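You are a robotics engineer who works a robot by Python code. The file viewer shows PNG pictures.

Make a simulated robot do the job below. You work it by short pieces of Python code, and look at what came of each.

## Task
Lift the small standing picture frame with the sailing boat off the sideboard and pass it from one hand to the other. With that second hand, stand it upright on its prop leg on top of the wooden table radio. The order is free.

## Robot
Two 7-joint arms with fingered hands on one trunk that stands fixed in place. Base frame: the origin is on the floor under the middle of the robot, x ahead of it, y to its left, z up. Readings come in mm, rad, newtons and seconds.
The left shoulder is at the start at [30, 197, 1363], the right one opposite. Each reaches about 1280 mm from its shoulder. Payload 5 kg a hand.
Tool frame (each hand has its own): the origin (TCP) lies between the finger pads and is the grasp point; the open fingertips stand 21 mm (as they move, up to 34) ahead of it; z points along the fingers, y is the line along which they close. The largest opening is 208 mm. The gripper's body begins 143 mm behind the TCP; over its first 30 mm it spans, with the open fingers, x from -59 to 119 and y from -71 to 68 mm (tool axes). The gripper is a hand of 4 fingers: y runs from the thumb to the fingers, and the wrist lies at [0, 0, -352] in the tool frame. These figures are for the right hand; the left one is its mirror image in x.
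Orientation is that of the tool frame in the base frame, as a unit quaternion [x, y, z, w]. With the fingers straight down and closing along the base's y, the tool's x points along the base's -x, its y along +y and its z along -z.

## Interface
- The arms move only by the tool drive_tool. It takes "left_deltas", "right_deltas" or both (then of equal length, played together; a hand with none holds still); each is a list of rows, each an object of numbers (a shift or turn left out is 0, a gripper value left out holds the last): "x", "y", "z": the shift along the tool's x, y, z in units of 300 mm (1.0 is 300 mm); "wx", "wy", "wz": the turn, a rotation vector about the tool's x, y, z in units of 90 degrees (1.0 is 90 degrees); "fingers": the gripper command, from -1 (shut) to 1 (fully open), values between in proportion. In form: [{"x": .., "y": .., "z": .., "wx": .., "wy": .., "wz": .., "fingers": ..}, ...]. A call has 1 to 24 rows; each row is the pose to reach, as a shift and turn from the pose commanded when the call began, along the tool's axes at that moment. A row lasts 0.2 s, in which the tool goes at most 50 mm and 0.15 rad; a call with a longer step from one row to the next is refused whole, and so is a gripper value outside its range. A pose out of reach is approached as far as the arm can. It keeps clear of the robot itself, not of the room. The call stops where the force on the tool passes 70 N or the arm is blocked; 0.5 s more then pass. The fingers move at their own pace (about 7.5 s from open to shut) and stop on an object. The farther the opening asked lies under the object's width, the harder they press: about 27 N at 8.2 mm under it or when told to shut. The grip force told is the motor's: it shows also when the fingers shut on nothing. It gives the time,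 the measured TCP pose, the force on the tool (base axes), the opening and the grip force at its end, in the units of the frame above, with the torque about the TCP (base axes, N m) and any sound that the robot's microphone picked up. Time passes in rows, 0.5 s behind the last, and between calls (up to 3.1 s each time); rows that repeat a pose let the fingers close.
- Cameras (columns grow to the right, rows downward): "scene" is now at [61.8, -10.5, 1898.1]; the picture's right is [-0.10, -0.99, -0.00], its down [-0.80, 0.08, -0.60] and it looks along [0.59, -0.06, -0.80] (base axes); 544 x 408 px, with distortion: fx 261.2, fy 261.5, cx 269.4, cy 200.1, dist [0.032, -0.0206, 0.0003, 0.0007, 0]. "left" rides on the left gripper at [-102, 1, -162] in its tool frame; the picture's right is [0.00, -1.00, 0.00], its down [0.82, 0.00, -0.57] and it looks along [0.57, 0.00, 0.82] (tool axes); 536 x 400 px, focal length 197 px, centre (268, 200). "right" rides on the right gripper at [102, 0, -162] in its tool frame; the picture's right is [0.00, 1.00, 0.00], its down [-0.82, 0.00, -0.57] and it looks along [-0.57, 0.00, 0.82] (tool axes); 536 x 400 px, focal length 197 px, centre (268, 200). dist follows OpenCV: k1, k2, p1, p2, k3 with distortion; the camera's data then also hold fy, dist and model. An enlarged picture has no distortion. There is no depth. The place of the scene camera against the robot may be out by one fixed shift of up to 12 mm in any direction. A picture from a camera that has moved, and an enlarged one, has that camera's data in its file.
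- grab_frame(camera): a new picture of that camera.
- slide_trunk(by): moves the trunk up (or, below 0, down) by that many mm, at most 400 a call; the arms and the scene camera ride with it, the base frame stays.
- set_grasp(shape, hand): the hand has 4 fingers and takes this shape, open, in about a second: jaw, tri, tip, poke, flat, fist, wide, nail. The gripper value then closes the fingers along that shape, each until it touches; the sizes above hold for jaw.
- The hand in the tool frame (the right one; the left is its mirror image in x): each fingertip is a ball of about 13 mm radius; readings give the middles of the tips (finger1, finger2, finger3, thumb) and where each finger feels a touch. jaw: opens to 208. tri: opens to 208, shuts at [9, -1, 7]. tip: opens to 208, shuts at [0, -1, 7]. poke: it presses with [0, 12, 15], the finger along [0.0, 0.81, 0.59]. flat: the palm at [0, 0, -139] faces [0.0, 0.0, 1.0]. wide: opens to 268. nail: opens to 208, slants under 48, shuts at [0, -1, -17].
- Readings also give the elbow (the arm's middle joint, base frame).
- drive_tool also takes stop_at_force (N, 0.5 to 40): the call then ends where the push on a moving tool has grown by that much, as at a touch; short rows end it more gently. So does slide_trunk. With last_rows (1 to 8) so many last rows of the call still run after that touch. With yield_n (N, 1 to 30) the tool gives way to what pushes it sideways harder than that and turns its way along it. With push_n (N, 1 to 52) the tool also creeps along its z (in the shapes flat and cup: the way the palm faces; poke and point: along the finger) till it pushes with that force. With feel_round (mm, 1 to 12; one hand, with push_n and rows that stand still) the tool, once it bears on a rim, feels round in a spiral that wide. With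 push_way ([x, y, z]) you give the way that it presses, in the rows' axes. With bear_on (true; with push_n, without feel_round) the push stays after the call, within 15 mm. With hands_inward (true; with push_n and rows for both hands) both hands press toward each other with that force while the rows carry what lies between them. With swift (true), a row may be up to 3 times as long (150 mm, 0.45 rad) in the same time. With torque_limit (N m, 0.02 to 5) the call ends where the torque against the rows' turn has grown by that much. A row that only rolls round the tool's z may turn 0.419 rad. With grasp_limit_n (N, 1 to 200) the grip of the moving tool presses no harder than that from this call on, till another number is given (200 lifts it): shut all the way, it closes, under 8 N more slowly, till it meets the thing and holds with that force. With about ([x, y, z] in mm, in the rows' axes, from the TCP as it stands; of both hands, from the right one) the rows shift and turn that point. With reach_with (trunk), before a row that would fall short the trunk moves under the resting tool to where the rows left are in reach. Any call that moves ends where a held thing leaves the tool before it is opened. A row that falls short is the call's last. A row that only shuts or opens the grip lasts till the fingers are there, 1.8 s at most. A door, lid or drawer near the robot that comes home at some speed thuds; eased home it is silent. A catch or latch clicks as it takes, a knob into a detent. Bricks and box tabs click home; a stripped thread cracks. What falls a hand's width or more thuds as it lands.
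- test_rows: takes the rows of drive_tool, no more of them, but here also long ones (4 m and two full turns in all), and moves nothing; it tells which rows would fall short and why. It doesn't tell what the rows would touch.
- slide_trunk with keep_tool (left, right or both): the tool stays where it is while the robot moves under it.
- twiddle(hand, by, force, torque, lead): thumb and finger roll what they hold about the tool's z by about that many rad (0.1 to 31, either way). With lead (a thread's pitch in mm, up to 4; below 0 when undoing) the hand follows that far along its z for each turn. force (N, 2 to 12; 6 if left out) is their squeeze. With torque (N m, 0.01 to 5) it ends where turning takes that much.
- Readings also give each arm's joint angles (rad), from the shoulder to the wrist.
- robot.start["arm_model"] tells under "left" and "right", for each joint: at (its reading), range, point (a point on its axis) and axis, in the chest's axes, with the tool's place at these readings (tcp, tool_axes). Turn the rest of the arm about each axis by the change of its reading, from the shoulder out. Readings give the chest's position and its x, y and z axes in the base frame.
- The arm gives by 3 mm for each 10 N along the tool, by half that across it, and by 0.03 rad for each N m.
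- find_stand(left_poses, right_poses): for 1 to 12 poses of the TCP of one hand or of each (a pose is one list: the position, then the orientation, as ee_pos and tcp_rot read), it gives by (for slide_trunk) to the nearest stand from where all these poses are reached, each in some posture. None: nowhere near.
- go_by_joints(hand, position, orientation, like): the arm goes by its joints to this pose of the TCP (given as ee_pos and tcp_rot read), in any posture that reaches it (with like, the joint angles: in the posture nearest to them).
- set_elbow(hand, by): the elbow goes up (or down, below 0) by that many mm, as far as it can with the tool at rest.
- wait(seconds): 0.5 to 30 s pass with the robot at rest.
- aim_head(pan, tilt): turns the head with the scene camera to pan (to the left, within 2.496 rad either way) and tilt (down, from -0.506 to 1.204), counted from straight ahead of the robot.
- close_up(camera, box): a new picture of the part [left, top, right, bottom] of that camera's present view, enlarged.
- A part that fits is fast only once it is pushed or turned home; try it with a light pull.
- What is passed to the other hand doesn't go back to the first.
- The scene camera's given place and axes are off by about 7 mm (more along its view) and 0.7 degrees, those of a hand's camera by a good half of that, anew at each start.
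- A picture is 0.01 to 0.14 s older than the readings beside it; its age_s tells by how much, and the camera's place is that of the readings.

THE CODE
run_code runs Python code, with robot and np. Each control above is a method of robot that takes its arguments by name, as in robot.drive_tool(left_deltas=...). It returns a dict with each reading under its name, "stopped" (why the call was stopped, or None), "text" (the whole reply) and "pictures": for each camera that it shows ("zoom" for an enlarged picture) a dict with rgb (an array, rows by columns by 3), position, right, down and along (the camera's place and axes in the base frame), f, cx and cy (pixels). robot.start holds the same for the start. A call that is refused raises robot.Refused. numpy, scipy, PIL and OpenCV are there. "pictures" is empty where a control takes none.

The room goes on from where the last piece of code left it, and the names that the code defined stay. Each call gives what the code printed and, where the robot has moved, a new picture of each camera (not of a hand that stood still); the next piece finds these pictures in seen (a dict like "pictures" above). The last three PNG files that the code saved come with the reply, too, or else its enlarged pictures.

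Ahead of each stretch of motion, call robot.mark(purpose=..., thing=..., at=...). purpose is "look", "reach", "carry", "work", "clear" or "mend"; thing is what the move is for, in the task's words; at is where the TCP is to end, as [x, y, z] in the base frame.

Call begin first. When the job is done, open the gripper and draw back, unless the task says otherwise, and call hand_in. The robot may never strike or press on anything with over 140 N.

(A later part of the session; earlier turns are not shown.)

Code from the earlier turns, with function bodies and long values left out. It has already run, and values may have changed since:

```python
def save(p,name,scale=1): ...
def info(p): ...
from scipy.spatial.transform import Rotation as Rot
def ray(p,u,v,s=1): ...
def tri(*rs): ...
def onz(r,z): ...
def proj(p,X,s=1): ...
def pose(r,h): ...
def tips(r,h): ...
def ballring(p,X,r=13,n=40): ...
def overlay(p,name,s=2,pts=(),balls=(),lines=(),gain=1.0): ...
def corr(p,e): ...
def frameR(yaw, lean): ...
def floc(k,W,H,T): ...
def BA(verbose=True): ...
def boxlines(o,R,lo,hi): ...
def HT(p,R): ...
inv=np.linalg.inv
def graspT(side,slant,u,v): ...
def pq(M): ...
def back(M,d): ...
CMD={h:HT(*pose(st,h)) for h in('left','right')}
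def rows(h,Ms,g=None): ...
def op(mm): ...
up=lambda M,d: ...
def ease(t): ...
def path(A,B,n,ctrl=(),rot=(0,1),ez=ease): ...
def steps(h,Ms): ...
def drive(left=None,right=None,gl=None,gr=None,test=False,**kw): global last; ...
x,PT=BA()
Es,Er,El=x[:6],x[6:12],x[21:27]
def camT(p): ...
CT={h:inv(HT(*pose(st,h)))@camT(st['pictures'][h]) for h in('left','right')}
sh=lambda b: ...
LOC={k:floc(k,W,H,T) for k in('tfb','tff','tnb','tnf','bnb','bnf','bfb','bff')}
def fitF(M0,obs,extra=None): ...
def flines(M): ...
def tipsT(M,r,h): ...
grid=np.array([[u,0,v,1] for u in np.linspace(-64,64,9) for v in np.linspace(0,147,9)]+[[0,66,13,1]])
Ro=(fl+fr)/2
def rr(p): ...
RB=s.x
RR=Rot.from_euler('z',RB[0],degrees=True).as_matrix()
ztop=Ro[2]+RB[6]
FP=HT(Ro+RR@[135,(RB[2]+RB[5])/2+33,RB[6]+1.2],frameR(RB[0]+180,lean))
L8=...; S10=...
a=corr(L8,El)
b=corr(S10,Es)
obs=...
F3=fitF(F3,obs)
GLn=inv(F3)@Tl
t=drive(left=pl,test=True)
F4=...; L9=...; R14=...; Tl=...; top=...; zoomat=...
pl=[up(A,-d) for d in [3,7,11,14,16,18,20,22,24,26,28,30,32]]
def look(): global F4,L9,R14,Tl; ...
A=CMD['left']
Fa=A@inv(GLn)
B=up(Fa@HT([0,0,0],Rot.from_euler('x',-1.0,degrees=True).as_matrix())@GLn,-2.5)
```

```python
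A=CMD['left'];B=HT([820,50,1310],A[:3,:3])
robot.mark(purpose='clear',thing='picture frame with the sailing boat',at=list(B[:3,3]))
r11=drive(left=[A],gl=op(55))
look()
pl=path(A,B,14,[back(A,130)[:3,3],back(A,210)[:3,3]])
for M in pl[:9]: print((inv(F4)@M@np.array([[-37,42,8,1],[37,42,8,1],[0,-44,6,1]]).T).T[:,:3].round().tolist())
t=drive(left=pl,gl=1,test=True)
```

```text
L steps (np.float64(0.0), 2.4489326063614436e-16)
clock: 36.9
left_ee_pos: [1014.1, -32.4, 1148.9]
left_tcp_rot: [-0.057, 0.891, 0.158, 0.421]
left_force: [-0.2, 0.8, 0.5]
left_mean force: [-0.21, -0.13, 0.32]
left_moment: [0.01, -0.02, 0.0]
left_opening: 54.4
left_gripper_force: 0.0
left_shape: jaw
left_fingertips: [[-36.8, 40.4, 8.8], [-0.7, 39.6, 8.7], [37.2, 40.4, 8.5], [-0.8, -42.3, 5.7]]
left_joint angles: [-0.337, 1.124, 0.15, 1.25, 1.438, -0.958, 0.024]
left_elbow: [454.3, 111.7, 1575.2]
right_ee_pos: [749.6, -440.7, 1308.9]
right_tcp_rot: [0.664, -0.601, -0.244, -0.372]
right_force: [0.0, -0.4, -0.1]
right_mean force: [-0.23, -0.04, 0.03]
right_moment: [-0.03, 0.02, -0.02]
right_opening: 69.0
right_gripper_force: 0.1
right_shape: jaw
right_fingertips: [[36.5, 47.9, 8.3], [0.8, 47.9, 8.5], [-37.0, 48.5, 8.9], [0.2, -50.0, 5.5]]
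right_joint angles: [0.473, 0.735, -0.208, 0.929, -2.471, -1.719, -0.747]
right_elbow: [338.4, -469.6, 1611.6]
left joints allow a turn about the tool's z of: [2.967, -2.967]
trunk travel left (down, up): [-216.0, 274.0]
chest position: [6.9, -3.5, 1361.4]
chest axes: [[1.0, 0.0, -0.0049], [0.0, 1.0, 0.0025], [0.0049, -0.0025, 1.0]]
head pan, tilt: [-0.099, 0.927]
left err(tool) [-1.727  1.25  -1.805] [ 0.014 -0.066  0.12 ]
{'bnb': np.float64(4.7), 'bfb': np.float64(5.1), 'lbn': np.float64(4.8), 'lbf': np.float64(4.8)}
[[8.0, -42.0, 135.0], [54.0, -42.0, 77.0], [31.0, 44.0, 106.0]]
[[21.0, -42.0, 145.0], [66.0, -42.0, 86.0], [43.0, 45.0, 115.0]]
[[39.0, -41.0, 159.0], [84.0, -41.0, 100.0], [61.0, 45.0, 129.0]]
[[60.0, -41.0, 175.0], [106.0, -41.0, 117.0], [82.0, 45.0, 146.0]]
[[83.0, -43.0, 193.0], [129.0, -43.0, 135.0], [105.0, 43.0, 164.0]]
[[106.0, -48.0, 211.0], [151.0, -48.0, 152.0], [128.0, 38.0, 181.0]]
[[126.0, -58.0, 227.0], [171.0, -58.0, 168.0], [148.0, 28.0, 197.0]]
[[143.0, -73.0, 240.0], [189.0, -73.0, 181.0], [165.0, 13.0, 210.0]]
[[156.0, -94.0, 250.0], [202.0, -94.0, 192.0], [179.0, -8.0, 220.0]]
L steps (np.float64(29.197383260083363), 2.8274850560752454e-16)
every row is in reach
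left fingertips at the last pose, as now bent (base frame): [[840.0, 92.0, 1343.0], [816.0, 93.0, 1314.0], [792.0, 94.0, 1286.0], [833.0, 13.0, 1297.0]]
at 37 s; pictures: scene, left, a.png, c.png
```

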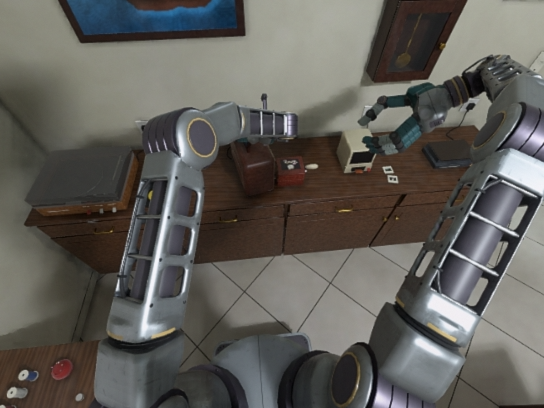

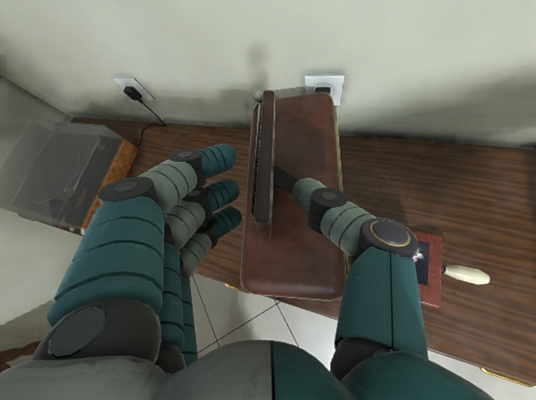

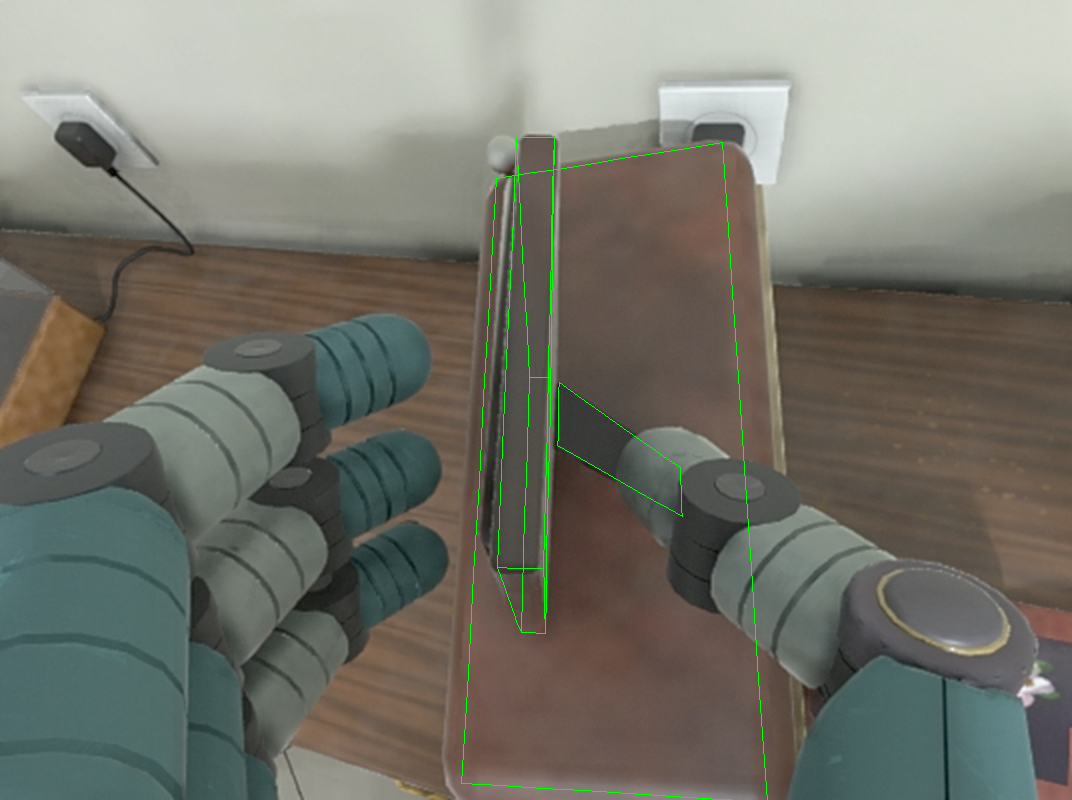

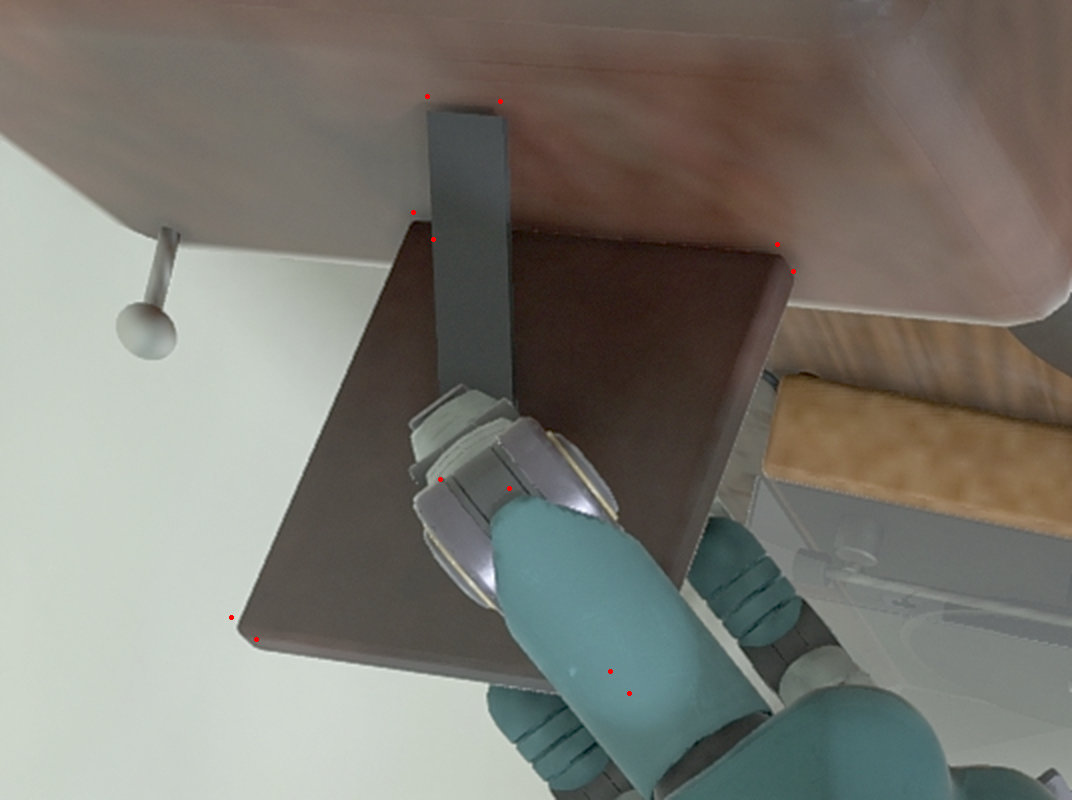

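```python
B=HT([810,120,1300],A[:3,:3])
pl=path(A,B,15,[back(A,130)[:3,3],back(A,220)[:3,3]])
robot.mark(purpose='clear',thing='picture frame with the sailing boat',at=list(B[:3,3]))
r12=drive(left=pl,gl=1)
c=F4[:3,3]+[0,-10,60]
overlay(zoomat('left',c,50),'a.png',gain=1.5)
overlay(corr(zoomat('right',c,70),Er),'b.png',lines=top,gain=1.5)
S12=robot.close_up(camera='scene',box=[225,105,385,225])['pictures']['zoom']
overlay(corr(S12,Es),'c.png',pts=[PT[k] for k in('m1','m2','m3','m4','mb1','mb2','foot','crank')],gain=1.3)
```

```text
L steps (np.float64(36.332306106661605), 2.8274850560752454e-16)
clock: 40.3
left_ee_pos: [808.9, 120.2, 1300.9]
left_tcp_rot: [-0.056, 0.891, 0.157, 0.421]
left_force: [0.3, 0.1, 0.0]
left_moment: [-0.01, 0.0, -0.02]
left_opening: 207.8
left_gripper_force: 0.1
left_shape: jaw
left_fingertips: [[-36.9, 117.0, 9.1], [0.1, 117.5, 9.5], [36.7, 116.7, 8.9], [0.0, -119.8, 5.7]]
left_joint angles: [-0.29, 0.492, 0.159, 2.005, 1.408, -0.948, 0.18]
left_elbow: [281.5, 258.5, 1767.3]
right_ee_pos: [749.7, -440.7, 1308.7]
right_tcp_rot: [0.664, -0.601, -0.244, -0.372]
right_force: [0.4, -0.3, 0.6]
right_moment: [0.02, 0.0, 0.01]
right_opening: 69.0
right_gripper_force: 0.1
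right_shape: jaw
right_fingertips: [[36.5, 47.9, 8.3], [0.8, 47.9, 8.5], [-37.0, 48.5, 8.9], [0.2, -50.0, 5.5]]
right_joint angles: [0.475, 0.74, -0.208, 0.92, -2.47, -1.723, -0.745]
right_elbow: [342.3, -466.6, 1609.8]
left joints allow a turn about the tool's z of: [3.142, -2.793]
trunk travel left (down, up): [-216.0, 274.0]
chest position: [5.2, -2.4, 1361.3]
chest axes: [[1.0, 0.0001, -0.0041], [0.0, 1.0, 0.0018], [0.0041, -0.0018, 1.0]]
head pan, tilt: [-0.099, 0.927]
left err(tool) [ 0.017  0.658 -1.276] [ 0.165 -0.078  0.174]
at 40 s; pictures: scene, left, a.png, b.png, c.png
```

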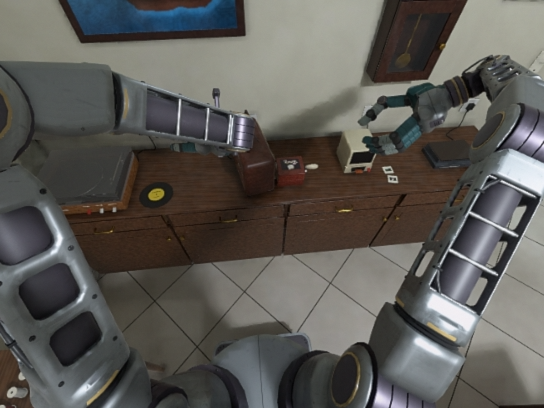

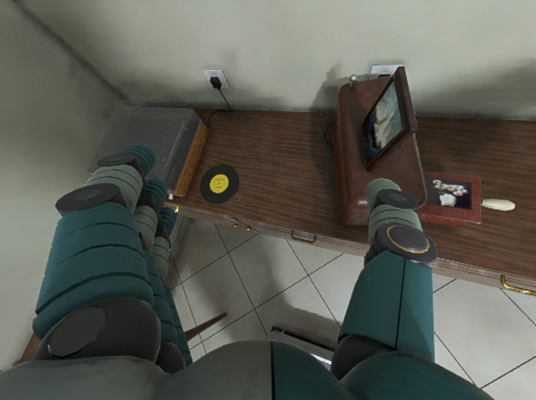

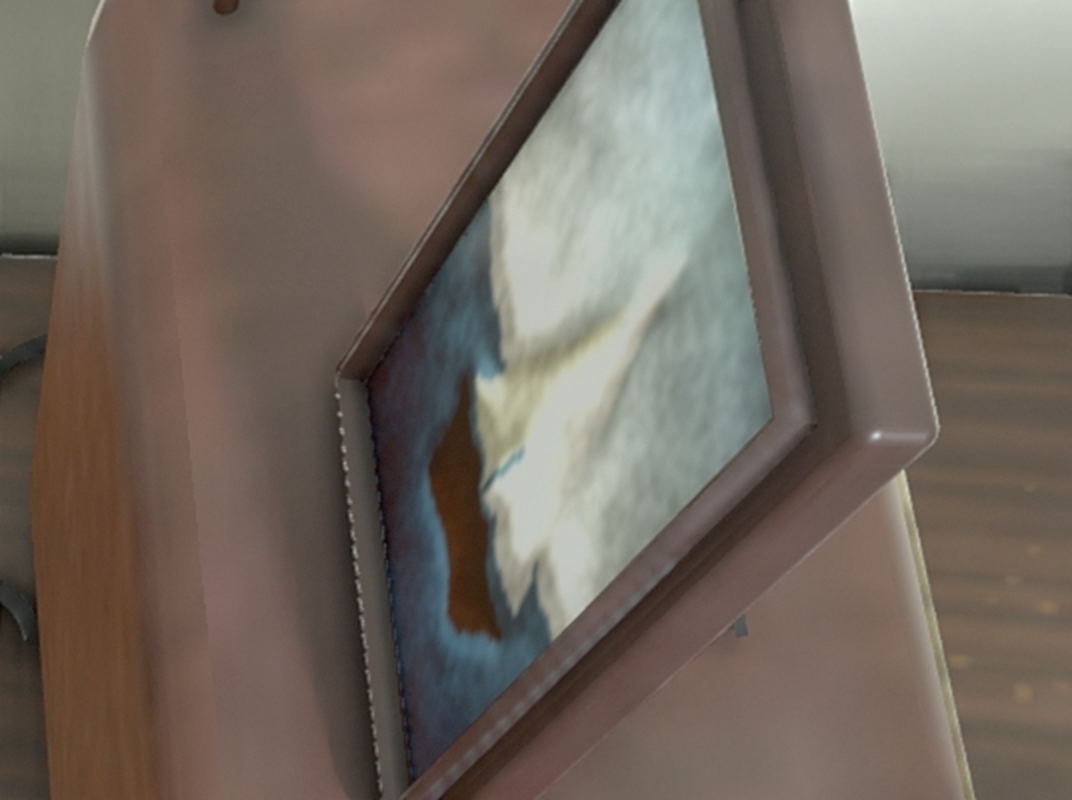

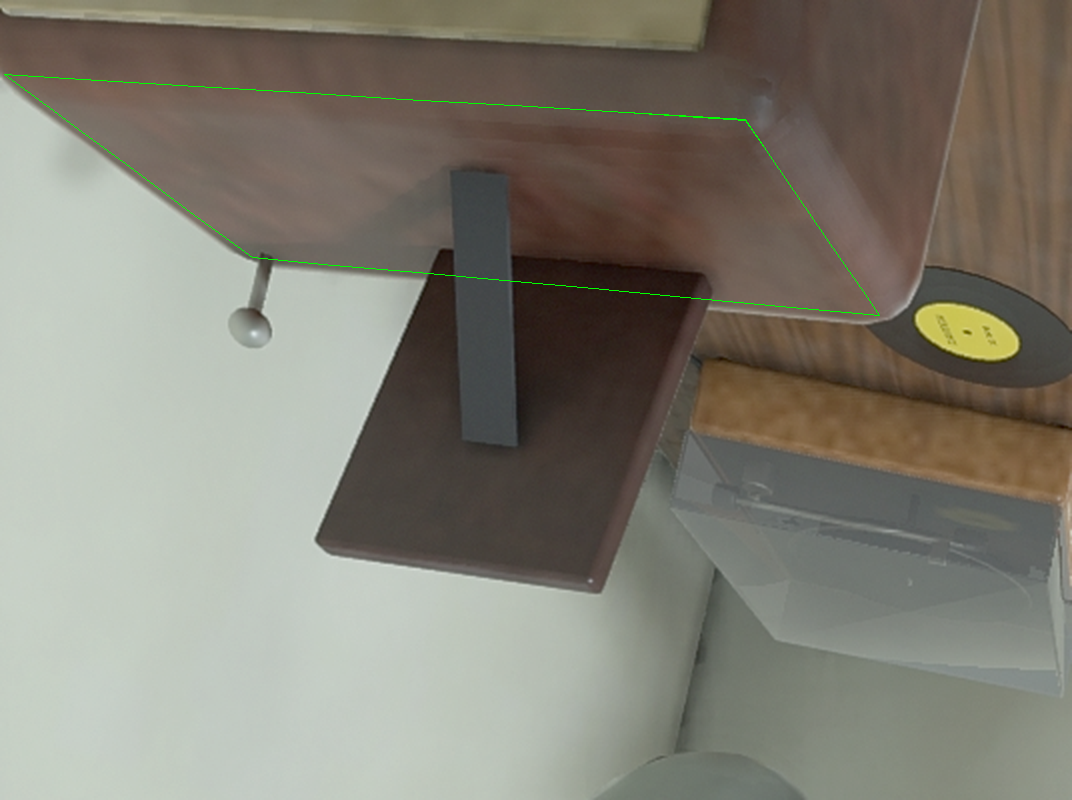

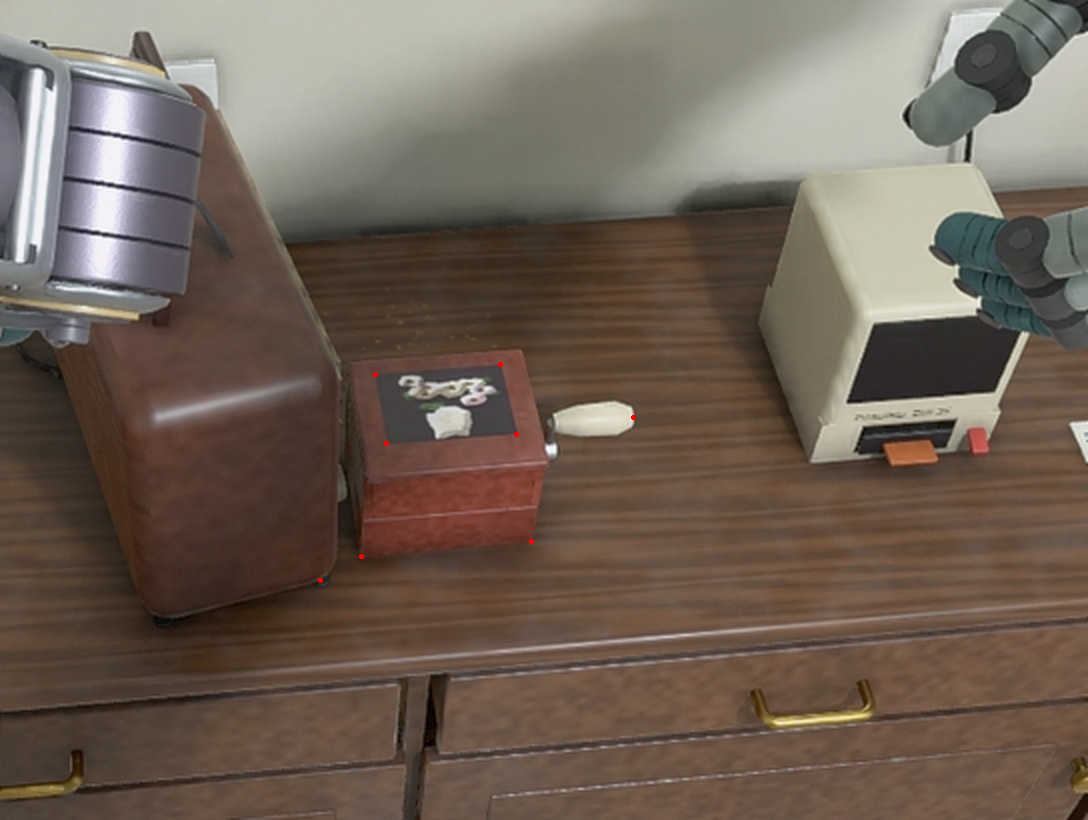

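Request:
hand_in()

```text
Handed in.
```

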